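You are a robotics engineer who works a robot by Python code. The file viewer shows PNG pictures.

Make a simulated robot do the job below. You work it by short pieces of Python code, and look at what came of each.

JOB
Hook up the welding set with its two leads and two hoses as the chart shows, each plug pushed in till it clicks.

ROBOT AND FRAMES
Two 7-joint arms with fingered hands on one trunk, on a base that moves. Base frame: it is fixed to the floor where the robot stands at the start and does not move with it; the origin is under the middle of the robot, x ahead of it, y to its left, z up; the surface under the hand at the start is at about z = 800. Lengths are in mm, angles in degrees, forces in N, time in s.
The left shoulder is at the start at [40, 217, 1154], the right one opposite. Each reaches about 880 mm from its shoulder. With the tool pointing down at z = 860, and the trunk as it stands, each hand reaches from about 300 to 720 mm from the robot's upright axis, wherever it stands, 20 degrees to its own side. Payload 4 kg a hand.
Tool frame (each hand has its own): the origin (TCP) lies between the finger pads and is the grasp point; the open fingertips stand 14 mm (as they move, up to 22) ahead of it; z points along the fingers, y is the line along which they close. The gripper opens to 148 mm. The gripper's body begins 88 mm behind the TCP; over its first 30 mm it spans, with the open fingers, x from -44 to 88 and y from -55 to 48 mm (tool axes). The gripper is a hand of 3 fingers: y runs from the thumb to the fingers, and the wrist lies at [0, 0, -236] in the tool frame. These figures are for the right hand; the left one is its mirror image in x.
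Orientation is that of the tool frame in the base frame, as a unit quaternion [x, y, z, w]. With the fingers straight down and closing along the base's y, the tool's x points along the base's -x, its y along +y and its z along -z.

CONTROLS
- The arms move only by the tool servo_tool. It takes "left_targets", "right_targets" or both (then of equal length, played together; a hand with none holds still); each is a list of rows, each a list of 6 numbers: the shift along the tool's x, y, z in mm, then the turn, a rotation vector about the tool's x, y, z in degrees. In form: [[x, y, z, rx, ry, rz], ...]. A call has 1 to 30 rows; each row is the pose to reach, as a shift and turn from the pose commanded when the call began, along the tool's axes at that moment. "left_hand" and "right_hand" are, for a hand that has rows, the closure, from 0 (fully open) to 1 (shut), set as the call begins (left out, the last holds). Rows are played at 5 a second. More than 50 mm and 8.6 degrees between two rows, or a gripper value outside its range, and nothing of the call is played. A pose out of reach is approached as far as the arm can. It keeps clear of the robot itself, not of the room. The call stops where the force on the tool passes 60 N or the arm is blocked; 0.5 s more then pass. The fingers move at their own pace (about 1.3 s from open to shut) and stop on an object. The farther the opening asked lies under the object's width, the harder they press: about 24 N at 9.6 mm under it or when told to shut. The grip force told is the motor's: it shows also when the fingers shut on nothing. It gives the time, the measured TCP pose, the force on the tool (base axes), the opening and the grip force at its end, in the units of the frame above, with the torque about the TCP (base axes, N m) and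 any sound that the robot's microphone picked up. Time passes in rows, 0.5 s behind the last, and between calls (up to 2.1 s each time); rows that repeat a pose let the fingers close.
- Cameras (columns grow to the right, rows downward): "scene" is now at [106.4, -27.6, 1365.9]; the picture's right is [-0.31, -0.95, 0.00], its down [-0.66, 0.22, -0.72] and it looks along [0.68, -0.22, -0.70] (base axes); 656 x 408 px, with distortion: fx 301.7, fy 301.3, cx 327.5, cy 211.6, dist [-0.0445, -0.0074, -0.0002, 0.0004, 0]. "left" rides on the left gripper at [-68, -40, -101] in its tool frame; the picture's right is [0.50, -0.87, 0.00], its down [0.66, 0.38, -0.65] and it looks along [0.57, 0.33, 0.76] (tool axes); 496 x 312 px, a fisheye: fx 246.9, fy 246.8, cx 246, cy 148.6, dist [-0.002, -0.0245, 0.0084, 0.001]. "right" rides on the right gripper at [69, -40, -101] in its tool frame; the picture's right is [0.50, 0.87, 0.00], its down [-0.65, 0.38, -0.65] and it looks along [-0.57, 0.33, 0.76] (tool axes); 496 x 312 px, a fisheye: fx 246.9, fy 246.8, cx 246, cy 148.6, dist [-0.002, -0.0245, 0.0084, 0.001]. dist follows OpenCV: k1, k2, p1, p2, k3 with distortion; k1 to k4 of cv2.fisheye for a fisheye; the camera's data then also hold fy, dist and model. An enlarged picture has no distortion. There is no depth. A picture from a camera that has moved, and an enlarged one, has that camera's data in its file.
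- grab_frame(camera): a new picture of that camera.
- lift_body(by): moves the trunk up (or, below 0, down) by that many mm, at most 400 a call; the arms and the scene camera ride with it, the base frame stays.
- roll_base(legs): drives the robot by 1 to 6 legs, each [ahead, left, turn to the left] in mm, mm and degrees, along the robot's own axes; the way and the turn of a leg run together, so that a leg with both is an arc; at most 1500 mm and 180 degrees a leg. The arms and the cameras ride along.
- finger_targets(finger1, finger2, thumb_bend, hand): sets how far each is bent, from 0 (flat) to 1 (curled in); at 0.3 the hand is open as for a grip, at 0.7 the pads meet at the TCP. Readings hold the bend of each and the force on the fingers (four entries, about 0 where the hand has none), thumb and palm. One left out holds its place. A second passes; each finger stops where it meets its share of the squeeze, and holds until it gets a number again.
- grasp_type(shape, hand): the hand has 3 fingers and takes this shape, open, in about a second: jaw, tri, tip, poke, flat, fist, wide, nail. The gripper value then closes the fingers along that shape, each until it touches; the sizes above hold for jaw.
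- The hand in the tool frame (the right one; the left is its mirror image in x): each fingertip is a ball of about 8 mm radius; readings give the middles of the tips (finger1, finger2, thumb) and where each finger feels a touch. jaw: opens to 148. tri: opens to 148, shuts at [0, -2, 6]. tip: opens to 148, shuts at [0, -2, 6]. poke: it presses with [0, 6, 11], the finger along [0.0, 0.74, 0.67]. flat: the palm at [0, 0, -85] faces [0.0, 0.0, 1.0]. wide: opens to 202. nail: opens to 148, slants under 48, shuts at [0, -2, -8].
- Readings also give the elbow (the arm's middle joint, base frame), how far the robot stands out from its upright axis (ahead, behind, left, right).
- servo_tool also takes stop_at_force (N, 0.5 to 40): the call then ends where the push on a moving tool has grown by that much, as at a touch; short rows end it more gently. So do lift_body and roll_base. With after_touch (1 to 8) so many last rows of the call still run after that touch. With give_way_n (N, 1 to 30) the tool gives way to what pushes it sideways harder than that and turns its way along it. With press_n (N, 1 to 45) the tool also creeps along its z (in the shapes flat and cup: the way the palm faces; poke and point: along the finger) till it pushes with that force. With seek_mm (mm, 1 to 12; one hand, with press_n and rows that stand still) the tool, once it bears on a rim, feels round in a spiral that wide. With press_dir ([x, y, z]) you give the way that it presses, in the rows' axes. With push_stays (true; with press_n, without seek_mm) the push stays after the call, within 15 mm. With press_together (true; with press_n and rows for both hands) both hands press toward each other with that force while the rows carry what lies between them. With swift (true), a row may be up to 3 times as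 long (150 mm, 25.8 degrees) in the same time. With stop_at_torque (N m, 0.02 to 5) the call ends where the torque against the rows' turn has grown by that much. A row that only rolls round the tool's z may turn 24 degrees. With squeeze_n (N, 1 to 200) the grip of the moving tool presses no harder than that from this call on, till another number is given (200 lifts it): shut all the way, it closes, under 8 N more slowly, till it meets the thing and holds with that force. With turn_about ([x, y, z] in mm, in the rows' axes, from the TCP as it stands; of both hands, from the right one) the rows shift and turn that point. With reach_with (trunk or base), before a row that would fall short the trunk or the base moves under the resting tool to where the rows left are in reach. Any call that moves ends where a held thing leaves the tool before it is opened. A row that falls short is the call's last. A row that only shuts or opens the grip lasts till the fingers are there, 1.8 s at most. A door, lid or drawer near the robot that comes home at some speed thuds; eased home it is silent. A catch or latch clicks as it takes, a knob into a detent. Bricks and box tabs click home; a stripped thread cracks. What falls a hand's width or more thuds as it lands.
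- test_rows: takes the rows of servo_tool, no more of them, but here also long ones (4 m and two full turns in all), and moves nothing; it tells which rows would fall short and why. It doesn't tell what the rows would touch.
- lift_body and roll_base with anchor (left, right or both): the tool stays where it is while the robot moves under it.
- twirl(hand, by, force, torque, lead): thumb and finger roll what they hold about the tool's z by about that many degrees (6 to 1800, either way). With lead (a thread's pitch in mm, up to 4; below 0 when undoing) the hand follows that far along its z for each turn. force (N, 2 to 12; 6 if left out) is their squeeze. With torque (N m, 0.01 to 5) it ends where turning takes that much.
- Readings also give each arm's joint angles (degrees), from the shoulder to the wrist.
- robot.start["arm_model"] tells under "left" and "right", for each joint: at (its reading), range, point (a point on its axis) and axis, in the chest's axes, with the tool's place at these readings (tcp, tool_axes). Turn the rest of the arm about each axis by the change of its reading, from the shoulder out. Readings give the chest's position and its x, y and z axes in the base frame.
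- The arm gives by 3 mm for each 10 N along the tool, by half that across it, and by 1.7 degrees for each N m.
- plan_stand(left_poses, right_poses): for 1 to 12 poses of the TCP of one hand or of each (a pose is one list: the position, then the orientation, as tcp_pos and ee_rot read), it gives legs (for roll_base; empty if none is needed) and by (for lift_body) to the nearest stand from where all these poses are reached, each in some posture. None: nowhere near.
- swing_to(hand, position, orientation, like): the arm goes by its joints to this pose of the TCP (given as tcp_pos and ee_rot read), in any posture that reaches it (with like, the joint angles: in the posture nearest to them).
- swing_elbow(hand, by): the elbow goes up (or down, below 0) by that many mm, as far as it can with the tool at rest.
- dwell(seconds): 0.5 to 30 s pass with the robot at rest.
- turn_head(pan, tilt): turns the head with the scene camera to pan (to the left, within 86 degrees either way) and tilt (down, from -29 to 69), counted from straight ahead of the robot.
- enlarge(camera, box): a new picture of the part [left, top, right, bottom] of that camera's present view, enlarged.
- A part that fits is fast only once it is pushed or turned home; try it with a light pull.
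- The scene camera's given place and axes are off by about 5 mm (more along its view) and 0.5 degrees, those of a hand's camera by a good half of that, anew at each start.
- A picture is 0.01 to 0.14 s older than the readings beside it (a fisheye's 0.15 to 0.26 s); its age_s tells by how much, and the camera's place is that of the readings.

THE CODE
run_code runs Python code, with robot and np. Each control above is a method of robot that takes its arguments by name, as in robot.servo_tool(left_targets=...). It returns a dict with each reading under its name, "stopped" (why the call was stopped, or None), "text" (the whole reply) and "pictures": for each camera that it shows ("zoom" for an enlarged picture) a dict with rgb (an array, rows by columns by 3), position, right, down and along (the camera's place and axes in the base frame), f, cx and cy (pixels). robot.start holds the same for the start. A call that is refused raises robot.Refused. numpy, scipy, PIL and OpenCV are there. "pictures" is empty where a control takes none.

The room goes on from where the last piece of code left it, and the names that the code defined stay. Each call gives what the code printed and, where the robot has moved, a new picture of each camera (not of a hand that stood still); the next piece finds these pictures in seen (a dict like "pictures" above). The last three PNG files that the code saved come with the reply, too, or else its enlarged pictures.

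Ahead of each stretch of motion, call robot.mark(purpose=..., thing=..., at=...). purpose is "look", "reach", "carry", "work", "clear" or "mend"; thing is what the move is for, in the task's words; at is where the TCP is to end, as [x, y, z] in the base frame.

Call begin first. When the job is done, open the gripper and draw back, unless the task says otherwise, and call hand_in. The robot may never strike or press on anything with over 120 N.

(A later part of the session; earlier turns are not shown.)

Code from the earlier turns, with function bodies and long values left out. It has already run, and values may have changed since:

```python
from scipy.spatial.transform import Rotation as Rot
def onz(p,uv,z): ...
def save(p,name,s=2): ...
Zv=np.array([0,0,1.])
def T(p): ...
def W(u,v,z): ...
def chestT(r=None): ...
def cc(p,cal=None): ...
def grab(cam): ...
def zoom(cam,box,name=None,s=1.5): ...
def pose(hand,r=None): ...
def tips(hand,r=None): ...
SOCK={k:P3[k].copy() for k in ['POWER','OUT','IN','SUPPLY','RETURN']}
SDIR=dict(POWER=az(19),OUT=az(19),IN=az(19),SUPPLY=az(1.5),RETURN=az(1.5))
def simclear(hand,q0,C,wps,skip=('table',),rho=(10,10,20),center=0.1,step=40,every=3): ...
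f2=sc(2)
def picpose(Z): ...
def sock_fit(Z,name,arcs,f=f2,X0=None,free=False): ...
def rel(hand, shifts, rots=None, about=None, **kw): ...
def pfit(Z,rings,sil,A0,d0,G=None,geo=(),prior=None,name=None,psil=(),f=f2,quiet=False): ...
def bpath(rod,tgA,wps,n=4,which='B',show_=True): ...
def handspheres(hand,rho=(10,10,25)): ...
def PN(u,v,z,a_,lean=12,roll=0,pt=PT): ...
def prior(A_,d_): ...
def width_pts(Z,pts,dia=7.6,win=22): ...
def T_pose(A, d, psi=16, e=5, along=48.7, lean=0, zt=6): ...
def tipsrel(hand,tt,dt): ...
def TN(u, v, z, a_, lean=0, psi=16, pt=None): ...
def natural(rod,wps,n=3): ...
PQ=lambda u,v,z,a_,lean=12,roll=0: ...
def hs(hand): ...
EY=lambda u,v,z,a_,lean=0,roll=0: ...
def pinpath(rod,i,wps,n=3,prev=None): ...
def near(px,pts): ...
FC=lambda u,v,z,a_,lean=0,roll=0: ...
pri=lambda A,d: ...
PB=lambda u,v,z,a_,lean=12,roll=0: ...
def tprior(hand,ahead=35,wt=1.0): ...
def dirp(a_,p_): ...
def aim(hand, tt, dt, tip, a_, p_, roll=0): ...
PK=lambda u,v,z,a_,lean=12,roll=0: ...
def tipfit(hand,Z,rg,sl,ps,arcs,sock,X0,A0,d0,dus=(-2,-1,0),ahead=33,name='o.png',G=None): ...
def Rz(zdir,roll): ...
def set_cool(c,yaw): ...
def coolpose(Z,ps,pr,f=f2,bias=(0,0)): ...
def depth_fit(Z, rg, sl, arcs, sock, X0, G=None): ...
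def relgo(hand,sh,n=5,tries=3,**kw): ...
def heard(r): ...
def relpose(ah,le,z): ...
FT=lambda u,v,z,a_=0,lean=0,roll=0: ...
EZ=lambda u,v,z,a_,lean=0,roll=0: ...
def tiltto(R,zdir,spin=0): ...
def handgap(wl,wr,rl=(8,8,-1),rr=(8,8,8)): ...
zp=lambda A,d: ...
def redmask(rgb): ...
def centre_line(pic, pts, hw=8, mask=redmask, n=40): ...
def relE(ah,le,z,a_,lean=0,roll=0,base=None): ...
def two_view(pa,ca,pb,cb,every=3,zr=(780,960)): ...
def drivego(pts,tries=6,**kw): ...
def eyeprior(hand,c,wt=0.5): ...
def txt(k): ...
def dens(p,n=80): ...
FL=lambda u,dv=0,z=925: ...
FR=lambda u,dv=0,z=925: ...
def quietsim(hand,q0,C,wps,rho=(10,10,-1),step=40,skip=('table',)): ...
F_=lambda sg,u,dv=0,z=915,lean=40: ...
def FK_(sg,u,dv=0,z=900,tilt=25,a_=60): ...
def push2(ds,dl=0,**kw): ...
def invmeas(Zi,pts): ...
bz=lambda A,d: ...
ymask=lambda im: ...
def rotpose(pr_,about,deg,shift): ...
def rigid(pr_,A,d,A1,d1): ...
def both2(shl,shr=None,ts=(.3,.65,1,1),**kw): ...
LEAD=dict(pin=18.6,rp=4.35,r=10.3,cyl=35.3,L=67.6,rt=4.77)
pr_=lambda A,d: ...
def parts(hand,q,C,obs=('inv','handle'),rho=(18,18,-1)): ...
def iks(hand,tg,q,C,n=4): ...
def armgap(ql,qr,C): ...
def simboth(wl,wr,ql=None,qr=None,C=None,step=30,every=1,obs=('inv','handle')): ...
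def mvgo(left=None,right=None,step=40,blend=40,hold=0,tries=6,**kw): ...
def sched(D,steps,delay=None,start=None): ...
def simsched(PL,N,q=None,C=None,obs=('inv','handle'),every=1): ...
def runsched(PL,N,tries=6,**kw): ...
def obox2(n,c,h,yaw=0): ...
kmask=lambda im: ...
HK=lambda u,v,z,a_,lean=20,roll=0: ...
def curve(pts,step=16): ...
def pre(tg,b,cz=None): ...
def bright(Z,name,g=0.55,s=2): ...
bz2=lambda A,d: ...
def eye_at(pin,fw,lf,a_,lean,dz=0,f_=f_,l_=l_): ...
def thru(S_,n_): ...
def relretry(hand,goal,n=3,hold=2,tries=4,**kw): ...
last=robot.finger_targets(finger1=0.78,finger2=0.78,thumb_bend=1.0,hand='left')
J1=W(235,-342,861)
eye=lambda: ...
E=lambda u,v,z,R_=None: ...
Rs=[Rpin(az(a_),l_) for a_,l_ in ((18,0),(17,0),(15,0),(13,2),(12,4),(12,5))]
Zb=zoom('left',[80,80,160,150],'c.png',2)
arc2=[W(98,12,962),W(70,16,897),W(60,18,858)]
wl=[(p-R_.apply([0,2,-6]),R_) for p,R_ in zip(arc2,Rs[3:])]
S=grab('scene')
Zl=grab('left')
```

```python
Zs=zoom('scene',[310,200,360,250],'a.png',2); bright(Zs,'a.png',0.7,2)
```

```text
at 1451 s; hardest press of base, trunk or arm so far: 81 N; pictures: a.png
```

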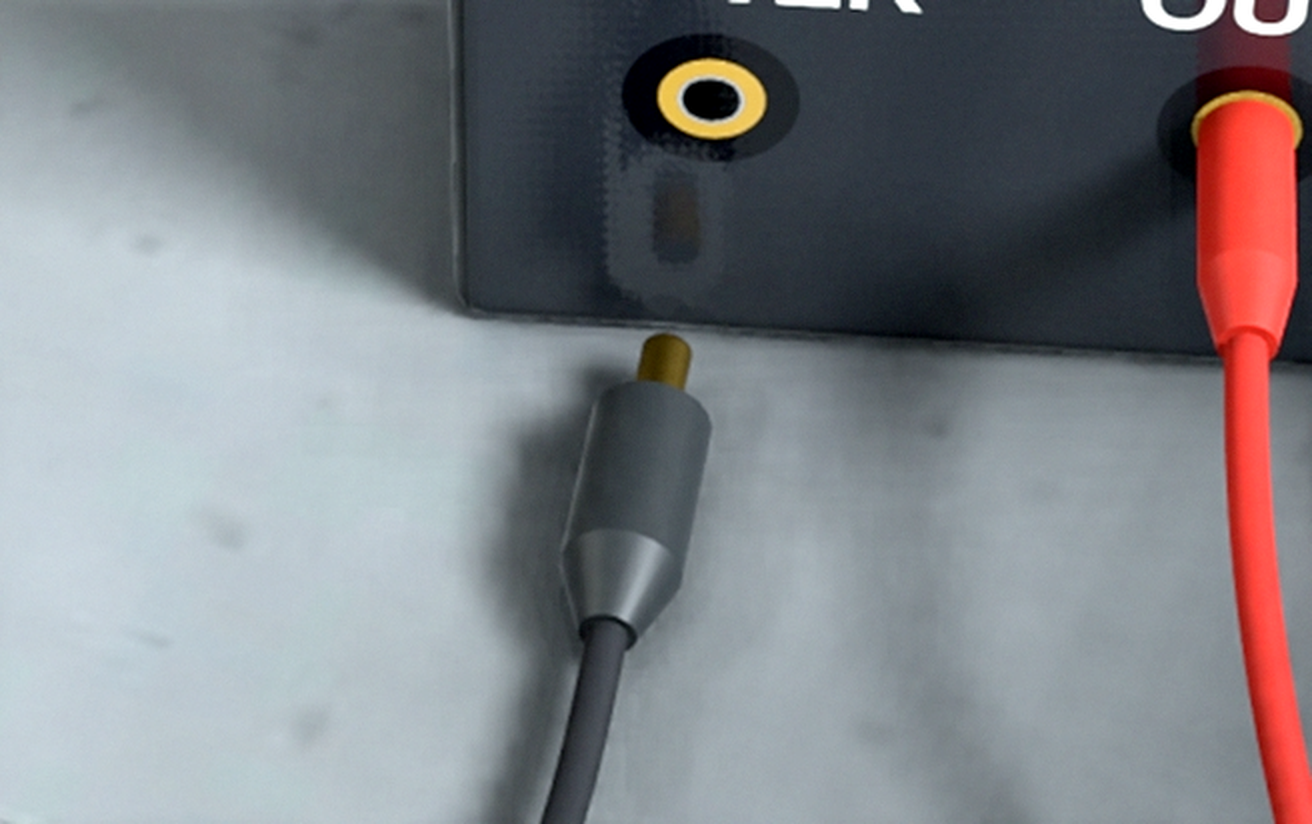

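```python
q=cc(Zs); A_=onz(q,f2(666,349),811.8); B_=onz(q,f2(608,636),811.8); print(T(A_),T(B_),np.linalg.norm(A_-B_),np.degrees(np.arctan2(*T(A_-B_)[1::-1])),'POWER',T(onz(q,f2(711,99),861)))
dq=(A_-B_)/np.linalg.norm(A_-B_); pc=T(A_-dq*36); aq=np.degrees(np.arctan2(*T(dq)[1::-1]))
qr=np.array(last['right_joint angles']); ql=np.array(last['left_joint angles']); C=chestT(last); print(C[2,3])
wr=[FT(235,-200,960,12,14),FT(330,30,905,aq+2,22),FT(pc[0]-5,pc[1]-1,850,aq+2,22)]
q4=simclear('right',qr,C,wr,rho=(22,22,-1),every=2); print(armgap(ql,q4,C))
q5=simclear('right',q4,C,[FT(pc[0],pc[1],813,aq+2,22)],rho=(22,22,-1),every=1)
q6=simclear('right',q5,C,[PB(385,50,861,20,22),PB(412,59,861,20,22)],rho=(16,16,-1),every=1)
```

```text
[422.6  68.5 811.8] [358.7  51.3 811.8] 66.14110589472412 15.086072287981178 POWER [436.2  67.  861. ]
1232.2
0 tcp [ 222. -377.  967.] err 0 q [ 110.   66. -122.  133. -124.   87. -131.] mg 11 elb [ 142. -643. 1277.] [(52, 'inv', 'finger'), (124, 'handle', 'finger')]
2 tcp [ 222. -300.  966.] err 0 q [ 105.   53. -117.  133. -128.   86. -115.] mg 11 elb [ 193. -574. 1282.] [(52, 'inv', 'finger'), (133, 'handle', 'finger')]
4 tcp [ 224. -224.  963.] err 0 q [ 102.   39. -114.  130. -133.   87. -105.] mg 14 elb [ 228. -494. 1282.] [(62, 'inv', 'finger'), (166, 'handle', 'fore')]
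6 tcp [ 244. -152.  951.] err 0 q [  99.   28. -112.  120. -134.   87. -103.] mg 24 elb [ 242. -423. 1272.] [(105, 'inv', 'finger'), (147, 'handle', 'elbow')]
8 tcp [273. -83. 934.] err 0 q [  95.   18. -112.  106. -134.   84. -106.] mg 30 elb [ 244. -360. 1255.] [(135, 'handle', 'elbow'), (142, 'inv', 'fore')]
10 tcp [301. -14. 917.] err 0 q [  92.    9. -111.   90. -133.   81. -112.] mg 31 elb [ 234. -299. 1234.] [(129, 'torch', 'finger'), (130, 'inv', 'elbow')]
12 tcp [341.  39. 882.] err 0 q [  86.   -0. -110.   68. -130.   75. -122.] mg 23 elb [ 214. -247. 1196.] [(75, 'torch', 'finger'), (81, 'chart', 'finger')]
14 tcp [371.  55. 851.] err 0 q [  80.   -5. -109.   51. -128.   71. -131.] mg 18 elb [ 195. -219. 1163.] [(42, 'torch', 'finger'), (56, 'chartbase', 'finger')]
worst (42, 'torch', 'finger', 14)
(160, 'fore', 'fore')
0 tcp [376.  56. 814.] err 0 q [  75.   -8. -108.   43. -127.   67. -134.] mg 15 elb [ 180. -206. 1134.] [(37, 'torch', 'finger'), (67, 'chart', 'body')]
worst (37, 'torch', 'finger', 0)
0 tcp [382.  51. 851.] err 0 q [  80.   -5. -108.   49. -127.   69. -136.] mg 18 elb [ 196. -222. 1160.] [(36, 'torch', 'finger'), (50, 'chartbase', 'finger')]
1 tcp [403.  56. 864.] err 0 q [  80.   -7. -106.   40. -123.   69. -144.] mg 16 elb [ 189. -208. 1162.] [(14, 'torch', 'finger'), (24, 'chartbase', 'finger')]
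worst (14, 'torch', 'finger', 1)
at 1451 s; hardest press of base, trunk or arm so far: 81 N; pictures: none, as the robot has not moved
```

```python
robot.mark(purpose='reach',thing='black lead plug (second end)',at=[float(x) for x in FT(pc[0],pc[1],813,aq+2,22)[0]])
wr[-1]=FT(pc[0]-4,pc[1]-1,838,aq+2,22)
r=mvgo(right=wr,step=36,blend=30,hold=1); hs('right')
Z=zoom('right',[186,60,326,180],'a.png',2); bright(Z,'a.png',0.8)
```

```text
t 1455.5 stopped: None | base [-229. -198.] 18.8 | L [ 55.5  16.6 854.9] F [ 0.5 -0.5 -0.6] | R [372.   52.7 836.6] F [-0.   0.4 -0.7]
right at [372.   52.7 836.6] err [ 0.1 -1.8 -2.8] deg 0.1 q [80.2, -4.7, -111.4, 52.4, -126.6, 68.4, -128.6]
   right bend [0.6, 0.6, 0.93] ff [0.0, 0.1, 0.0, 0.0, 0.0] tips [[23.4, 13.2, 5.0], [-22.8, 12.6, 4.8], [0.5, 22.9, -24.2]] touch None force [-0.   0.4 -0.7] tq [ -6.5 -12.5  10. ]
at 1455 s; hardest press of base, trunk or arm so far: 81 N; pictures: scene, right, a.png
```

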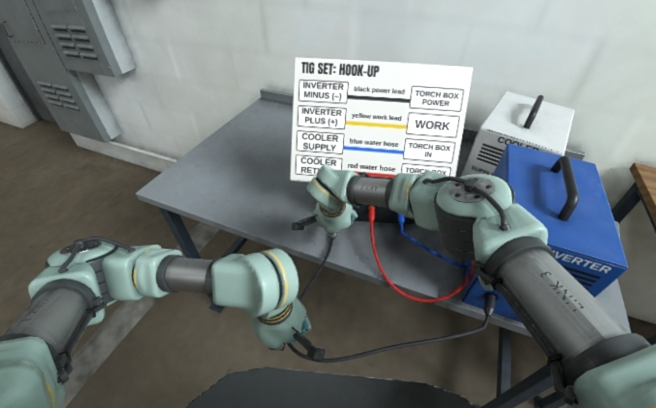

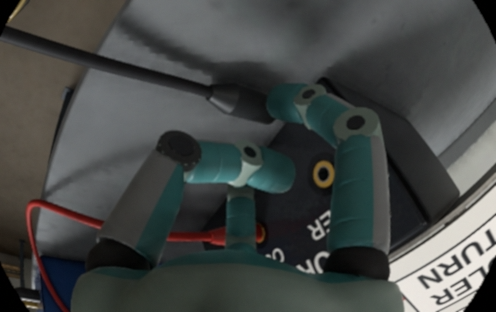

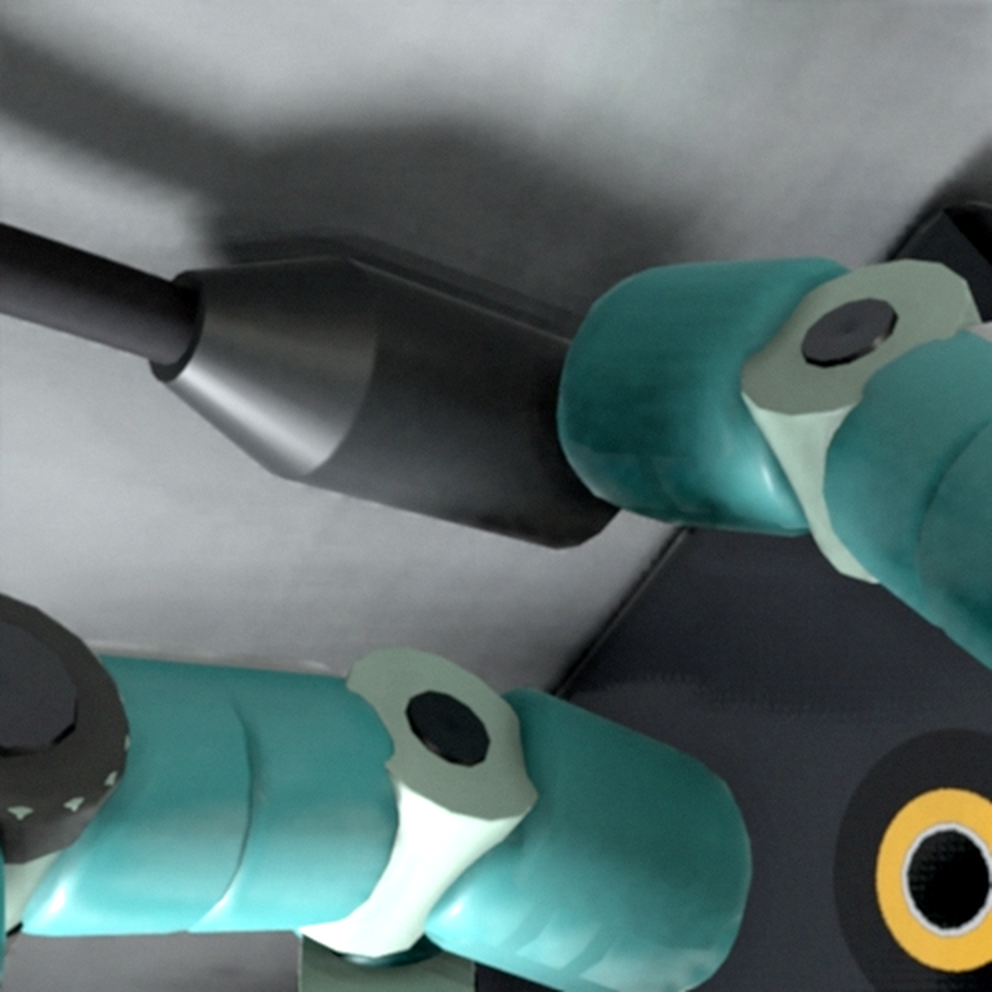

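```python
rg={'face':[(615,513),(598,533),(575,546),(560,548)],'cone':[(377,330),(372,380),(355,425),(330,460),(303,478)],'tail':[(197,277),(204,300),(199,335),(183,368),(166,380)]}
sl=[(400,275),(470,303),(550,335),(340,491),(430,515),(520,539)]
A,d,g=pfit(Z,rg,sl,A_,dq,G=LEAD,prior=bz2,name='o.png'); Af,df,g=pfit(Z,rg,sl,A_,dq,G=LEAD)
Z2=zoom('right',[295,145,350,200],'c.png',2); bright(Z2,'c.png',0.8)
P,R=pose('right'); dh=np.array([d[0],d[1],0]); dh/=np.linalg.norm(dh); lh=np.cross(Zv,dh); mid=P+R.apply([0,7,5.5]); print('closed mid',T(mid),'lateral',(mid-A)@lh,'behind',(A-mid)@dh,T(R.apply([100,0,0])))
```

```text
pfit rms 0.21 tip [420.8  66.5 810.4] az 12.0 pitch -4.2 {}
pfit rms 0.15 tip [423.1  66.3 809. ] az 12.7 pitch -3.0 {}
closed mid [380.1  55.2 834.1] lateral -2.626594012991683 behind 42.152968075732076 [-29.4  95.6  -0.1]
at 1455 s; hardest press of base, trunk or arm so far: 81 N; pictures: o.png, c.png
```

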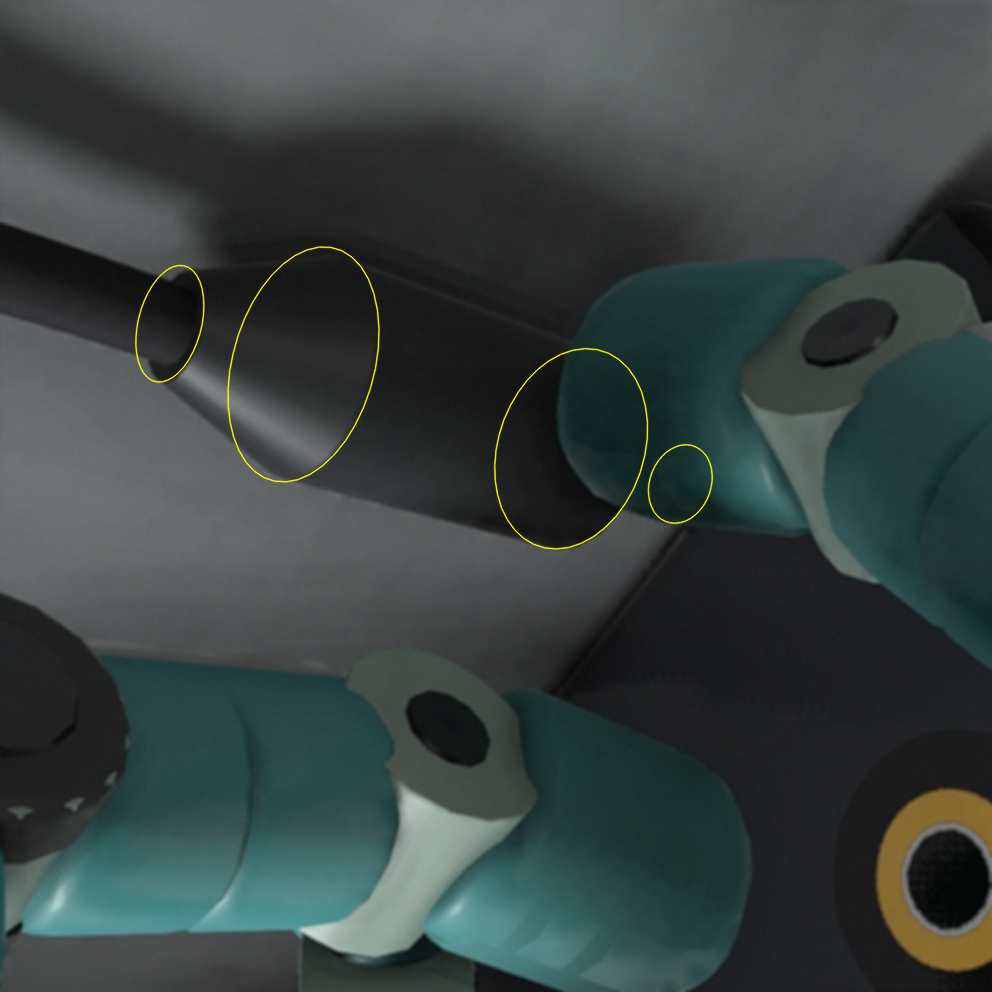

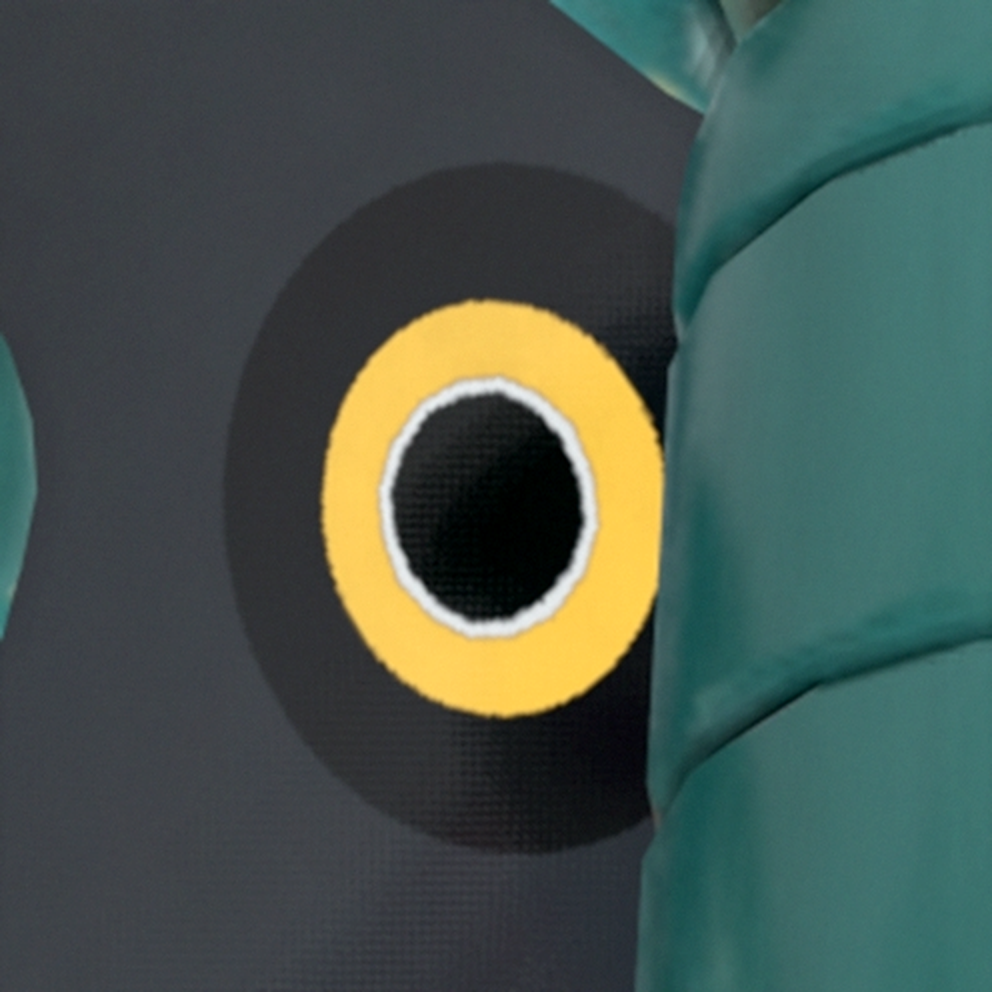

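```python
arcs={30.2:[(500,162),(350,213),(255,350),(224,500),(260,660),(380,810),(520,855),(640,830),(660,212)],18:[(485,298),(380,345),(328,450),(335,580),(410,685),(505,718),(600,678),(655,580),(620,365)],10.4:[(485,392),(415,430),(392,500),(420,585),(488,622),(555,590),(583,510),(552,425)]}
Sp=sock_fit(Z2,'POWER',arcs,free=True); Sp0=sock_fit(Z2,'POWER',arcs); nP=SDIR['POWER']; lP=np.cross(Zv,nP); print(np.degrees(np.arctan2(*T(nP*1000)[1::-1])),T(SOCK['POWER']))
e=lh*2.8+dh*2.4
r=rel('right',[e*0.7-Zv*5,e-Zv*11,e-Zv*16,e-Zv*19.5,e-Zv*21.5,e-Zv*22.3,e-Zv*22.3],rots=[Zv*a for a in (-1.5,-2.5,-2.5,-2.5,-2.5,-2.5,-2.5)],about=mid,stop_at_force=2.5)
P,R=pose('right'); mid=P+R.apply([0,7,5.5]); print('closed mid',T(mid),'lateral',(mid-A)@lh,'behind',(A-mid)@dh,[T(t) for t in tips('right')])
Z=zoom('right',[176,50,346,190],'a.png',2); bright(Z,'a.png',0.8)
```

```text
socket [437.7  64.5 858.3] rms 0.21
socket [436.2  64.8 858.9] rms 0.23
19.0 [435.4  66.8 861.9]
moved [  3.    5.1 -18. ] | None | heard None | F [ 0.4  0.1 -0.1]
   right bend [0.6, 0.6, 0.93] ff [0.0, 0.0, 0.0, 0.0, 0.0] tips [[23.4, 13.2, 5.0], [-22.8, 12.6, 4.8], [0.5, 22.9, -24.2]] touch None force [ 0.4  0.1 -0.1] tq [ -9.5  -3.  -10. ]
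closed mid [383.2  60.  816.1] lateral 1.4298712899538106 behind 38.14795695813315 [array([382.6,  84.1, 818.7]), array([393.8,  39.2, 818.9]), array([386.7,  61.6, 849.6])]
at 1458 s; hardest press of base, trunk or arm so far: 81 N; pictures: scene, right, a.png
```

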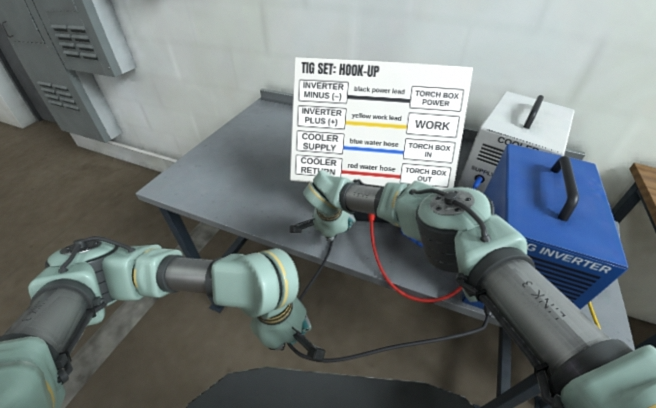

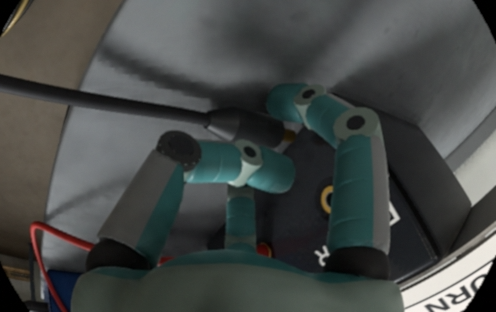

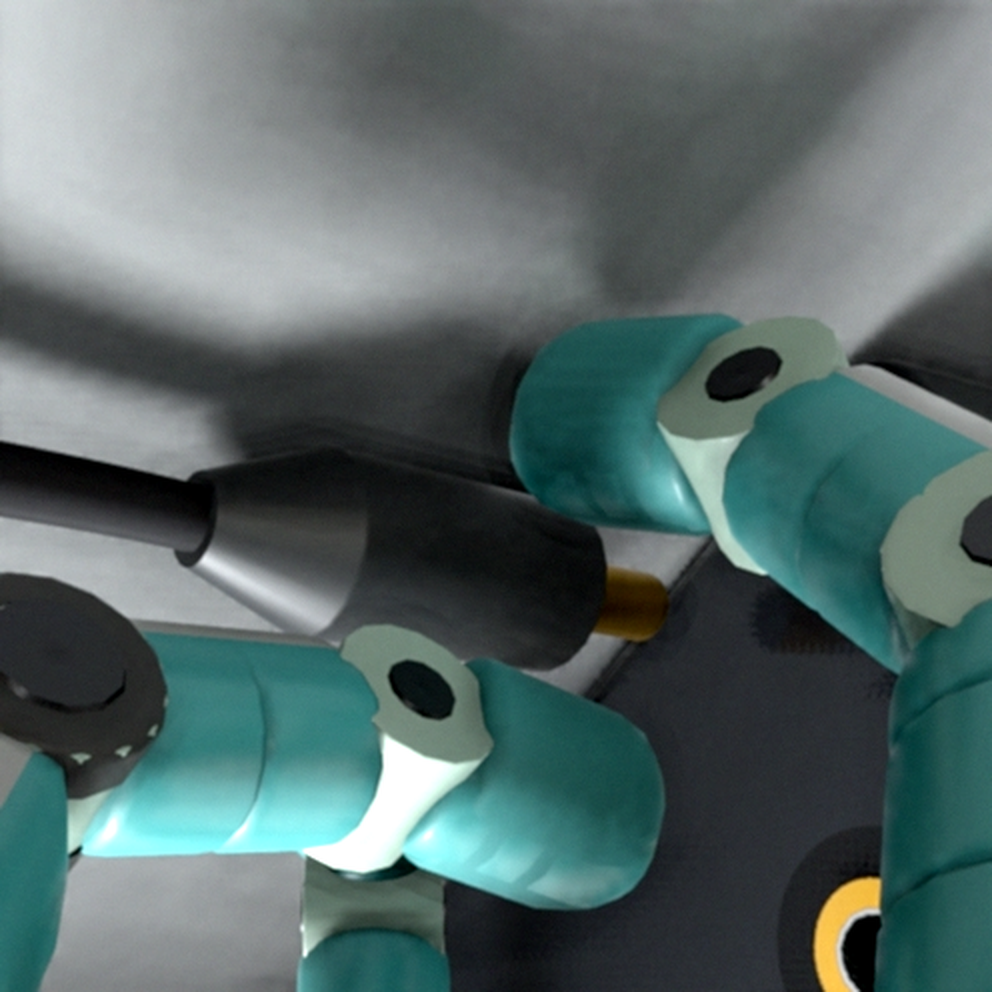

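```python
rg={'tip':[(667,593),(668,612),(660,632),(646,641)],'face':[(598,530),(607,565),(603,605),(586,642),(560,665),(540,670)],'cone':[(367,510),(362,565),(345,605),(322,632)],'tail':[(208,477),(216,505),(212,537),(198,562),(187,567)]}
sl=[(370,457),(440,474),(510,491),(470,657),(500,663),(525,668)]; ps=[(620,568),(640,572),(605,633),(625,638)]
A,d,g=pfit(Z,rg,sl,A,d,G=LEAD,prior=bz2,psil=ps); Af,df,g=pfit(Z,rg,sl,A,d,G=LEAD,psil=ps)
P,R=pose('right'); dh=np.array([d[0],d[1],0]); dh/=np.linalg.norm(dh); lh=np.cross(Zv,dh); mid=P+R.apply([0,7,5.5]); print('closed mid',T(mid),'lateral',(mid-A)@lh,(mid-Af)@lh,'behind',(A-mid)@dh,(Af-mid)@dh,'axis z',(A-d*39)[2],(Af-df*39)[2])
e=-lh*((mid-A)@lh)*0.7-Zv*5
r=rel('right',[e*0.5,e*0.85,e,e],stop_at_force=2.5)
P,R=pose('right'); mid=P+R.apply([0,7,5.5]); print('closed mid',T(mid),'lateral',(mid-A)@lh,'behind',(A-mid)@dh,[T(t) for t in tips('right')])
```

```text
pfit rms 0.35 tip [421.4  68.  810.7] az 12.2 pitch -2.8 {}
pfit rms 0.18 tip [426.1  67.  808. ] az 13.7 pitch -0.7 {}
closed mid [383.2  60.  816.1] lateral 0.21383052406463524 2.2062603333670263 behind 39.017194802681374 43.42505517024398 axis z 812.5974402988861 808.5009919843952
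moved [ 1.7 -0.7 -6.2] | None | heard None | F [-0.4 -0.2 -0.2]
   right bend [0.6, 0.6, 0.94] ff [0.0, 0.0, 0.0, 0.0, 0.0] tips [[23.4, 13.2, 5.0], [-22.8, 12.6, 4.8], [0.5, 22.9, -24.2]] touch None force [-0.4 -0.2 -0.2] tq [-9.5 -3.  30. ]
closed mid [384.9  59.3 809.9] lateral -0.8505441743639407 behind 37.51150343279676 [array([384.3,  83.3, 812.5]), array([395.5,  38.5, 812.7]), array([388.4,  60.9, 843.4])]
at 1459 s; hardest press of base, trunk or arm so far: 81 N; pictures: scene, right
```

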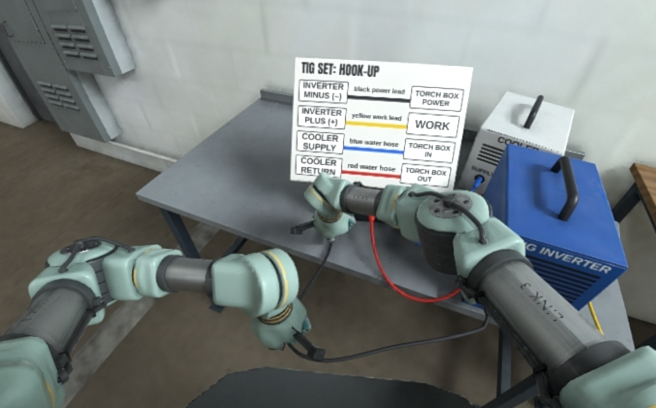

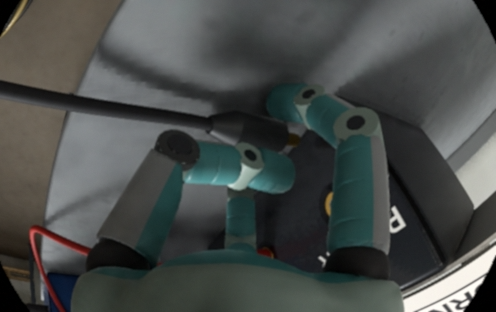

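```python
last=robot.finger_targets(finger1=0.645,finger2=0.645,hand='right'); hs('right'); print([T(t) for t in tips('right')])
bd=last['right_bend']
if abs(bd[0]-bd[1])<=0.021:
    last=robot.finger_targets(finger1=0.76,finger2=0.76,hand='right'); hs('right'); print([T(t) for t in tips('right')])
Z=zoom('right',[176,50,346,190],'a.png',2); bright(Z,'a.png',0.8)
```

```text
right bend [0.64, 0.64, 0.93] ff [4.8, 2.9, 0.0, 0.1, 0.0] tips [[16.8, 8.9, 5.9], [-15.6, 9.2, 5.0], [-0.7, 24.1, -25.0]] touch [[13.5, 7.1, 10.3], [-9.4, 9.2, 5.4], None] force [ 1.8 -0.4  2. ] tq [ 50.2 -26.1 -20. ]
[array([382.3,  75.5, 810.2]), array([390.6,  44.1, 811.2]), array([389.3,  59.3, 844.6])]
   right bend [0.65, 0.65, 0.93] ff [8.7, 9.9, 0.1, 0.0, 0.1] tips [[16.0, 5.9, 6.6], [-16.5, 6.9, 5.9], [-0.7, 24.1, -25.0]] touch [[10.5, 6.3, 7.4], [-12.5, 6.3, 8.6], None] force [1.6 0.5 3.7] tq [-13.6 -56.7  20. ]
[array([380.6,  74.9, 808.8]), array([389.5,  43.6, 810. ]), array([389.7,  60.2, 845. ])]
at 1461 s; hardest press of base, trunk or arm so far: 81 N; pictures: scene, a.png
```

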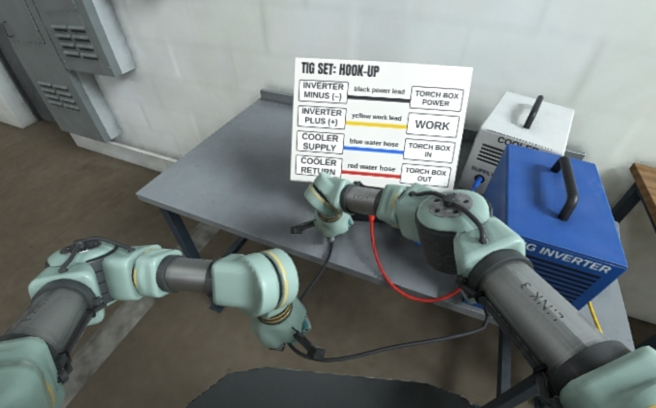

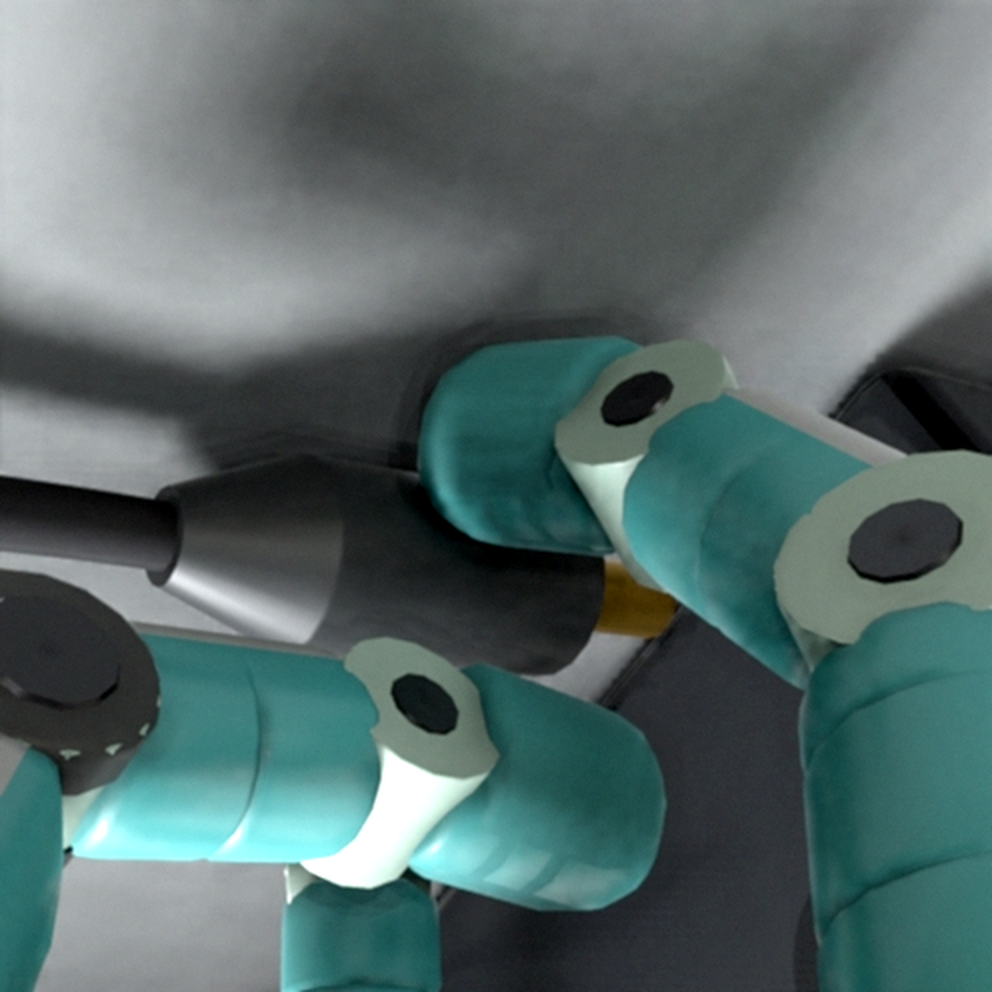

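```python
P,R=pose('right'); PL0,RL0=pose('left'); piv=P+R.apply([0,6,6])
tgR=rotpose((P,R),piv,4.5,Zv*48.5-nP*2-lP*3.5); m1=rotpose((P,R),piv,1,Zv*14-nP*2)
tgL=(W(66,-35,890)-RL0.apply([0,2,-6]),Rot.from_rotvec(Zv*np.radians(4))*RL0)
ql,qr=simboth([tgL],[m1,tgR],step=10,every=3,obs=('torch','chart','chartbase')); print(ql.round(),qr.round())
robot.mark(purpose='carry',thing='black lead plug to TORCH BOX POWER',at=[float(x) for x in tgR[0]])
r=mvgo(left=[tgL],right=[m1,tgR],step=10,blend=8,hold=1)
last=robot.finger_targets(finger1=0.76,finger2=0.76,hand='right'); hs('right')
Z=zoom('right',[196,100,336,205],'a.png',2); bright(Z,'a.png',0.8)
```

```text
0 [ 54.  14. 858.] [375.  57. 820.] err 0 0 mg [12, 15] gap (153, 'fore', 'elbow') L {} R {'finger': 39, 'thumb': 43, 'body': 64}
3 [ 59. -10. 870.] [376.  55. 840.] err 0 0 mg [12, 17] gap (144, 'fore', 'elbow') L {} R {'finger': 39, 'thumb': 42, 'body': 65}
6 [ 64. -32. 882.] [376.  53. 859.] err 0 0 mg [13, 19] gap (135, 'fore', 'elbow') L {} R {'finger': 40, 'thumb': 42, 'body': 69}
7 [ 65. -35. 884.] [376.  53. 861.] err 0 0 mg [13, 19] gap (134, 'fore', 'elbow') L {} R {'finger': 40, 'thumb': 42}
[  65.   23.  -88.  131.  106. -124.  145.] [  82.   -4. -109.   53. -127.   70. -133.]
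t 1464.6 stopped: None | base [-229. -198.] 18.8 | L [ 64.6 -36.2 882.6] F [-1.6  0.7  0.9] | R [375.2  51.6 860. ] F [ 0.3 -0.6 -0.1]
left at [ 64.6 -36.2 882.6] err [ 0.  -0.8 -1.3] deg 0.2 q [65.2, 23.1, -88.5, 131.4, 105.4, -123.8, 145.8]
right at [375.2  51.6 860. ] err [-1.2 -1.2 -1.3] deg 0.3 q [83.3, -3.2, -111.3, 55.7, -125.1, 69.3, -130.1]
   right bend [0.67, 0.65, 0.94] ff [8.6, 9.0, 0.0, 0.0, 0.1] tips [[14.4, 1.6, 5.2], [-16.6, 6.0, 6.1], [-0.3, 23.0, -24.8]] touch [[10.1, 3.4, 5.0], [-11.1, 5.0, 6.3], None] force [ 1.  -0.2 -0.5] tq [-13.1 -25.1  40. ]
at 1466 s; hardest press of base, trunk or arm so far: 81 N; pictures: scene, right, left, a.png
```

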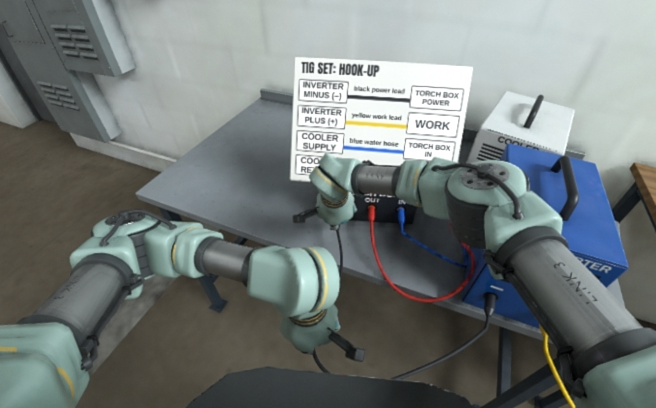

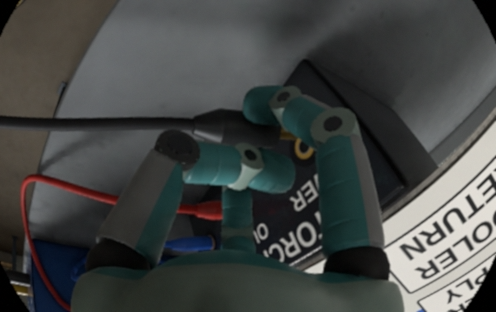

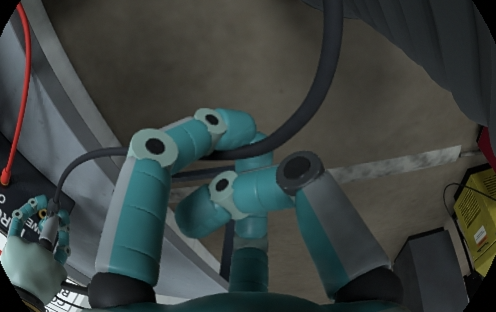

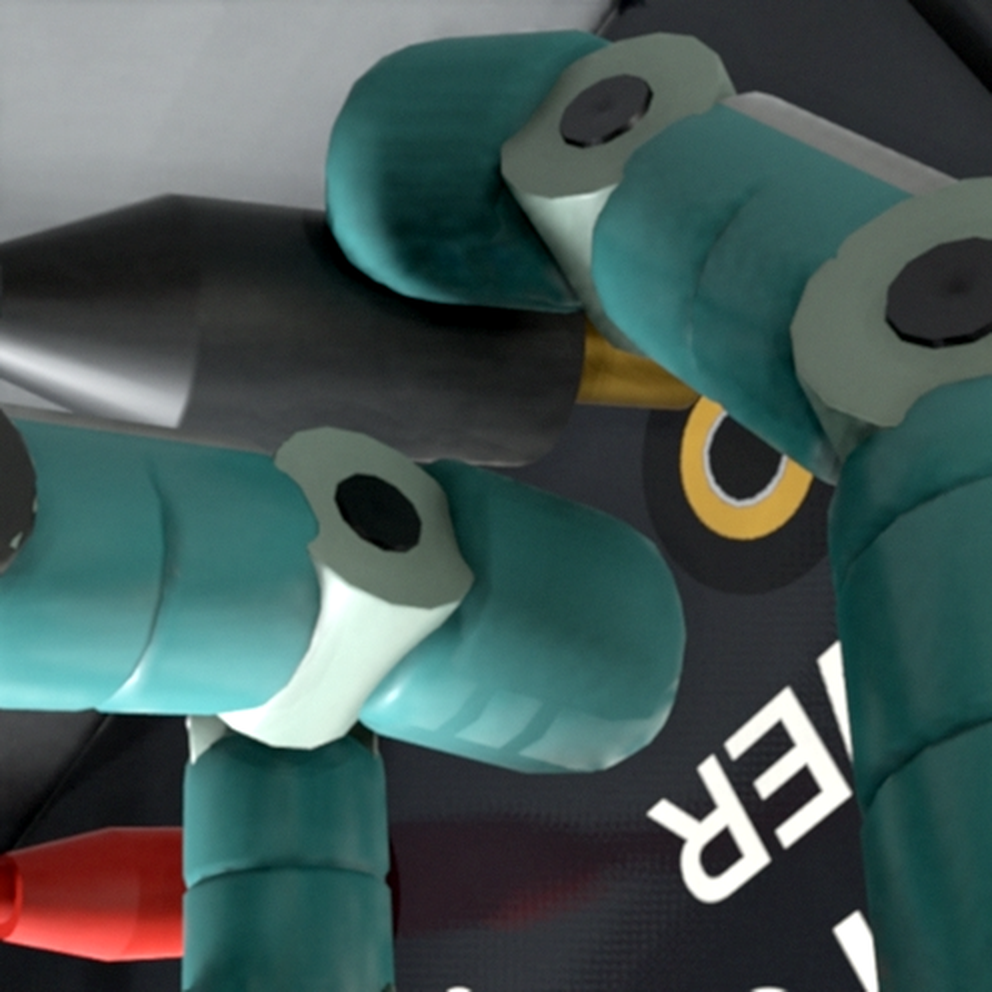

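```python
rg={'tip':[(697,397),(690,406),(678,409)],'face':[(584,325),(584,365),(575,410),(556,445),(530,464)],'cone':[(198,300),(195,370),(185,415)]}
sl=[(200,197),(260,203),(320,210),(230,436),(460,460),(500,464)]; ps=[(595,404),(630,406),(660,408)]
arcs={30.2:[(655,415),(643,470),(660,535),(700,580),(750,595),(800,582)],18:[(705,398),(683,440),(684,490),(710,528),(745,540),(785,525),(811,480)],10.4:[(728,416),(711,445),(715,480),(740,500),(768,488),(783,460)]}
A,d,st=tipfit('right',Z,rg,sl,ps,arcs,'POWER',Sp0,P+Zv*48+nP*50,nP,dus=(0,1.5),ahead=37,G=LEAD)
Zl=zoom('left',[15,180,85,250],'c.png',2); bright(Zl,'c.png',0.8)
```

```text
pfit rms 0.51 tip [412.2  67.9 860.3] az 26.0 pitch 1.5 {}
  in hand: tip [ 4.2 36.8 15.3] a_rel 20.3 yaw 7.2 ahead 34.2 pivot [-0.1  5.   3.4]
  touch mid [-0.5  4.2  5.7]
socket [441.4  63.3 856.2] rms 0.29
   free: tip-socket (in,left,up) [-26.1  13.9   4.1]
socket [436.6  64.4 858.7] rms 0.35
   tip-socket (in,left,up) [-21.9  11.2   1.6]
socket [438.2  64.  857.8] rms 0.32
   tip-socket (in,left,up) [-23.4  12.2   2.5]
at 1466 s; hardest press of base, trunk or arm so far: 81 N; pictures: o.png, c.png
```

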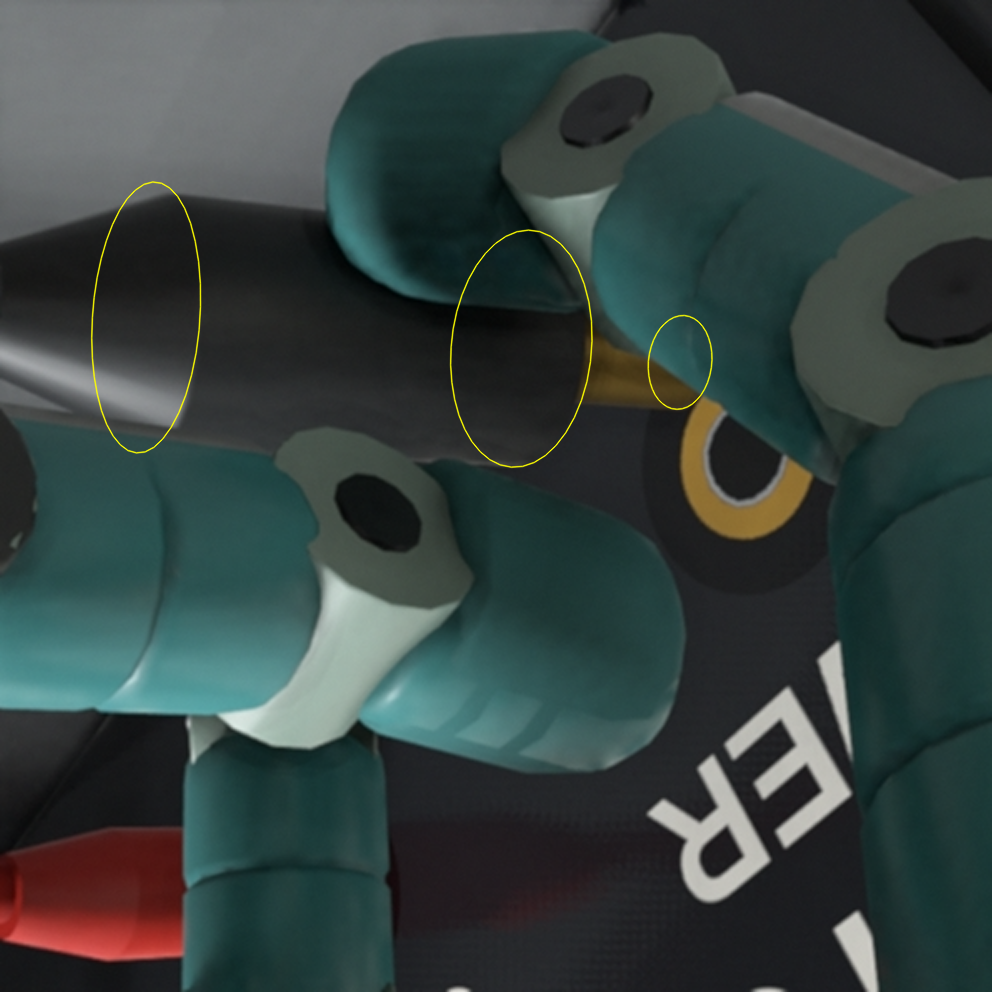

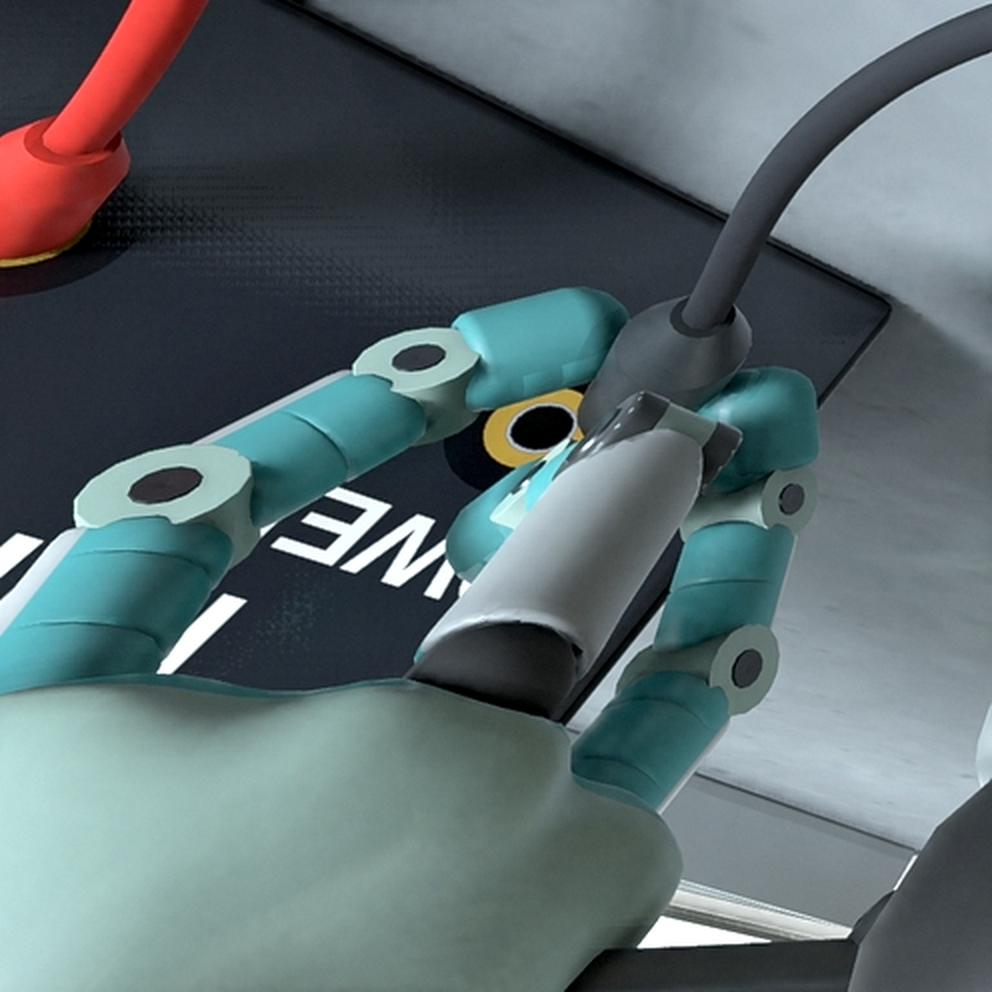

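```python
r=both2(W(-2,24,0),nP*9-lP*7.5-Zv*1.5,ts=(.25,.55,.85,1,1))
Z=zoom('right',[186,100,336,205],'a.png',2); bright(Z,'a.png',0.8)
Zl=zoom('left',[5,170,85,250],'c.png',2); bright(Zl,'c.png',0.8)
```

```text
moved L [-1.2 25.  -2. ] R [10.9 -4.2 -1.5] | None | heard None | F [-0.5  0.2  0.1] [ 0.9  0.2 -0.1]
   left bend [0.73, 0.74, 1.0] ff [0.0, 0.0, 0.0, 0.0, 0.0] tips [[-6.3, -0.7, 1.3], [3.8, -3.0, -0.9], [0.4, 27.4, -40.3]] touch None force [-0.5  0.2  0.1] tq [38.1 12.  10. ]
   right bend [0.67, 0.65, 0.94] ff [8.8, 9.1, 0.1, 0.0, 0.0] tips [[14.4, 2.7, 5.4], [-15.8, 4.7, 5.4], [-0.3, 23.0, -24.8]] touch [[10.9, 3.8, 4.3], [-10.5, 4.1, 5.6], None] force [ 0.9  0.2 -0.1] tq [ 12.5  -6.5 -20. ]
at 1468 s; hardest press of base, trunk or arm so far: 81 N; pictures: scene, right, left, a.png, c.png
```

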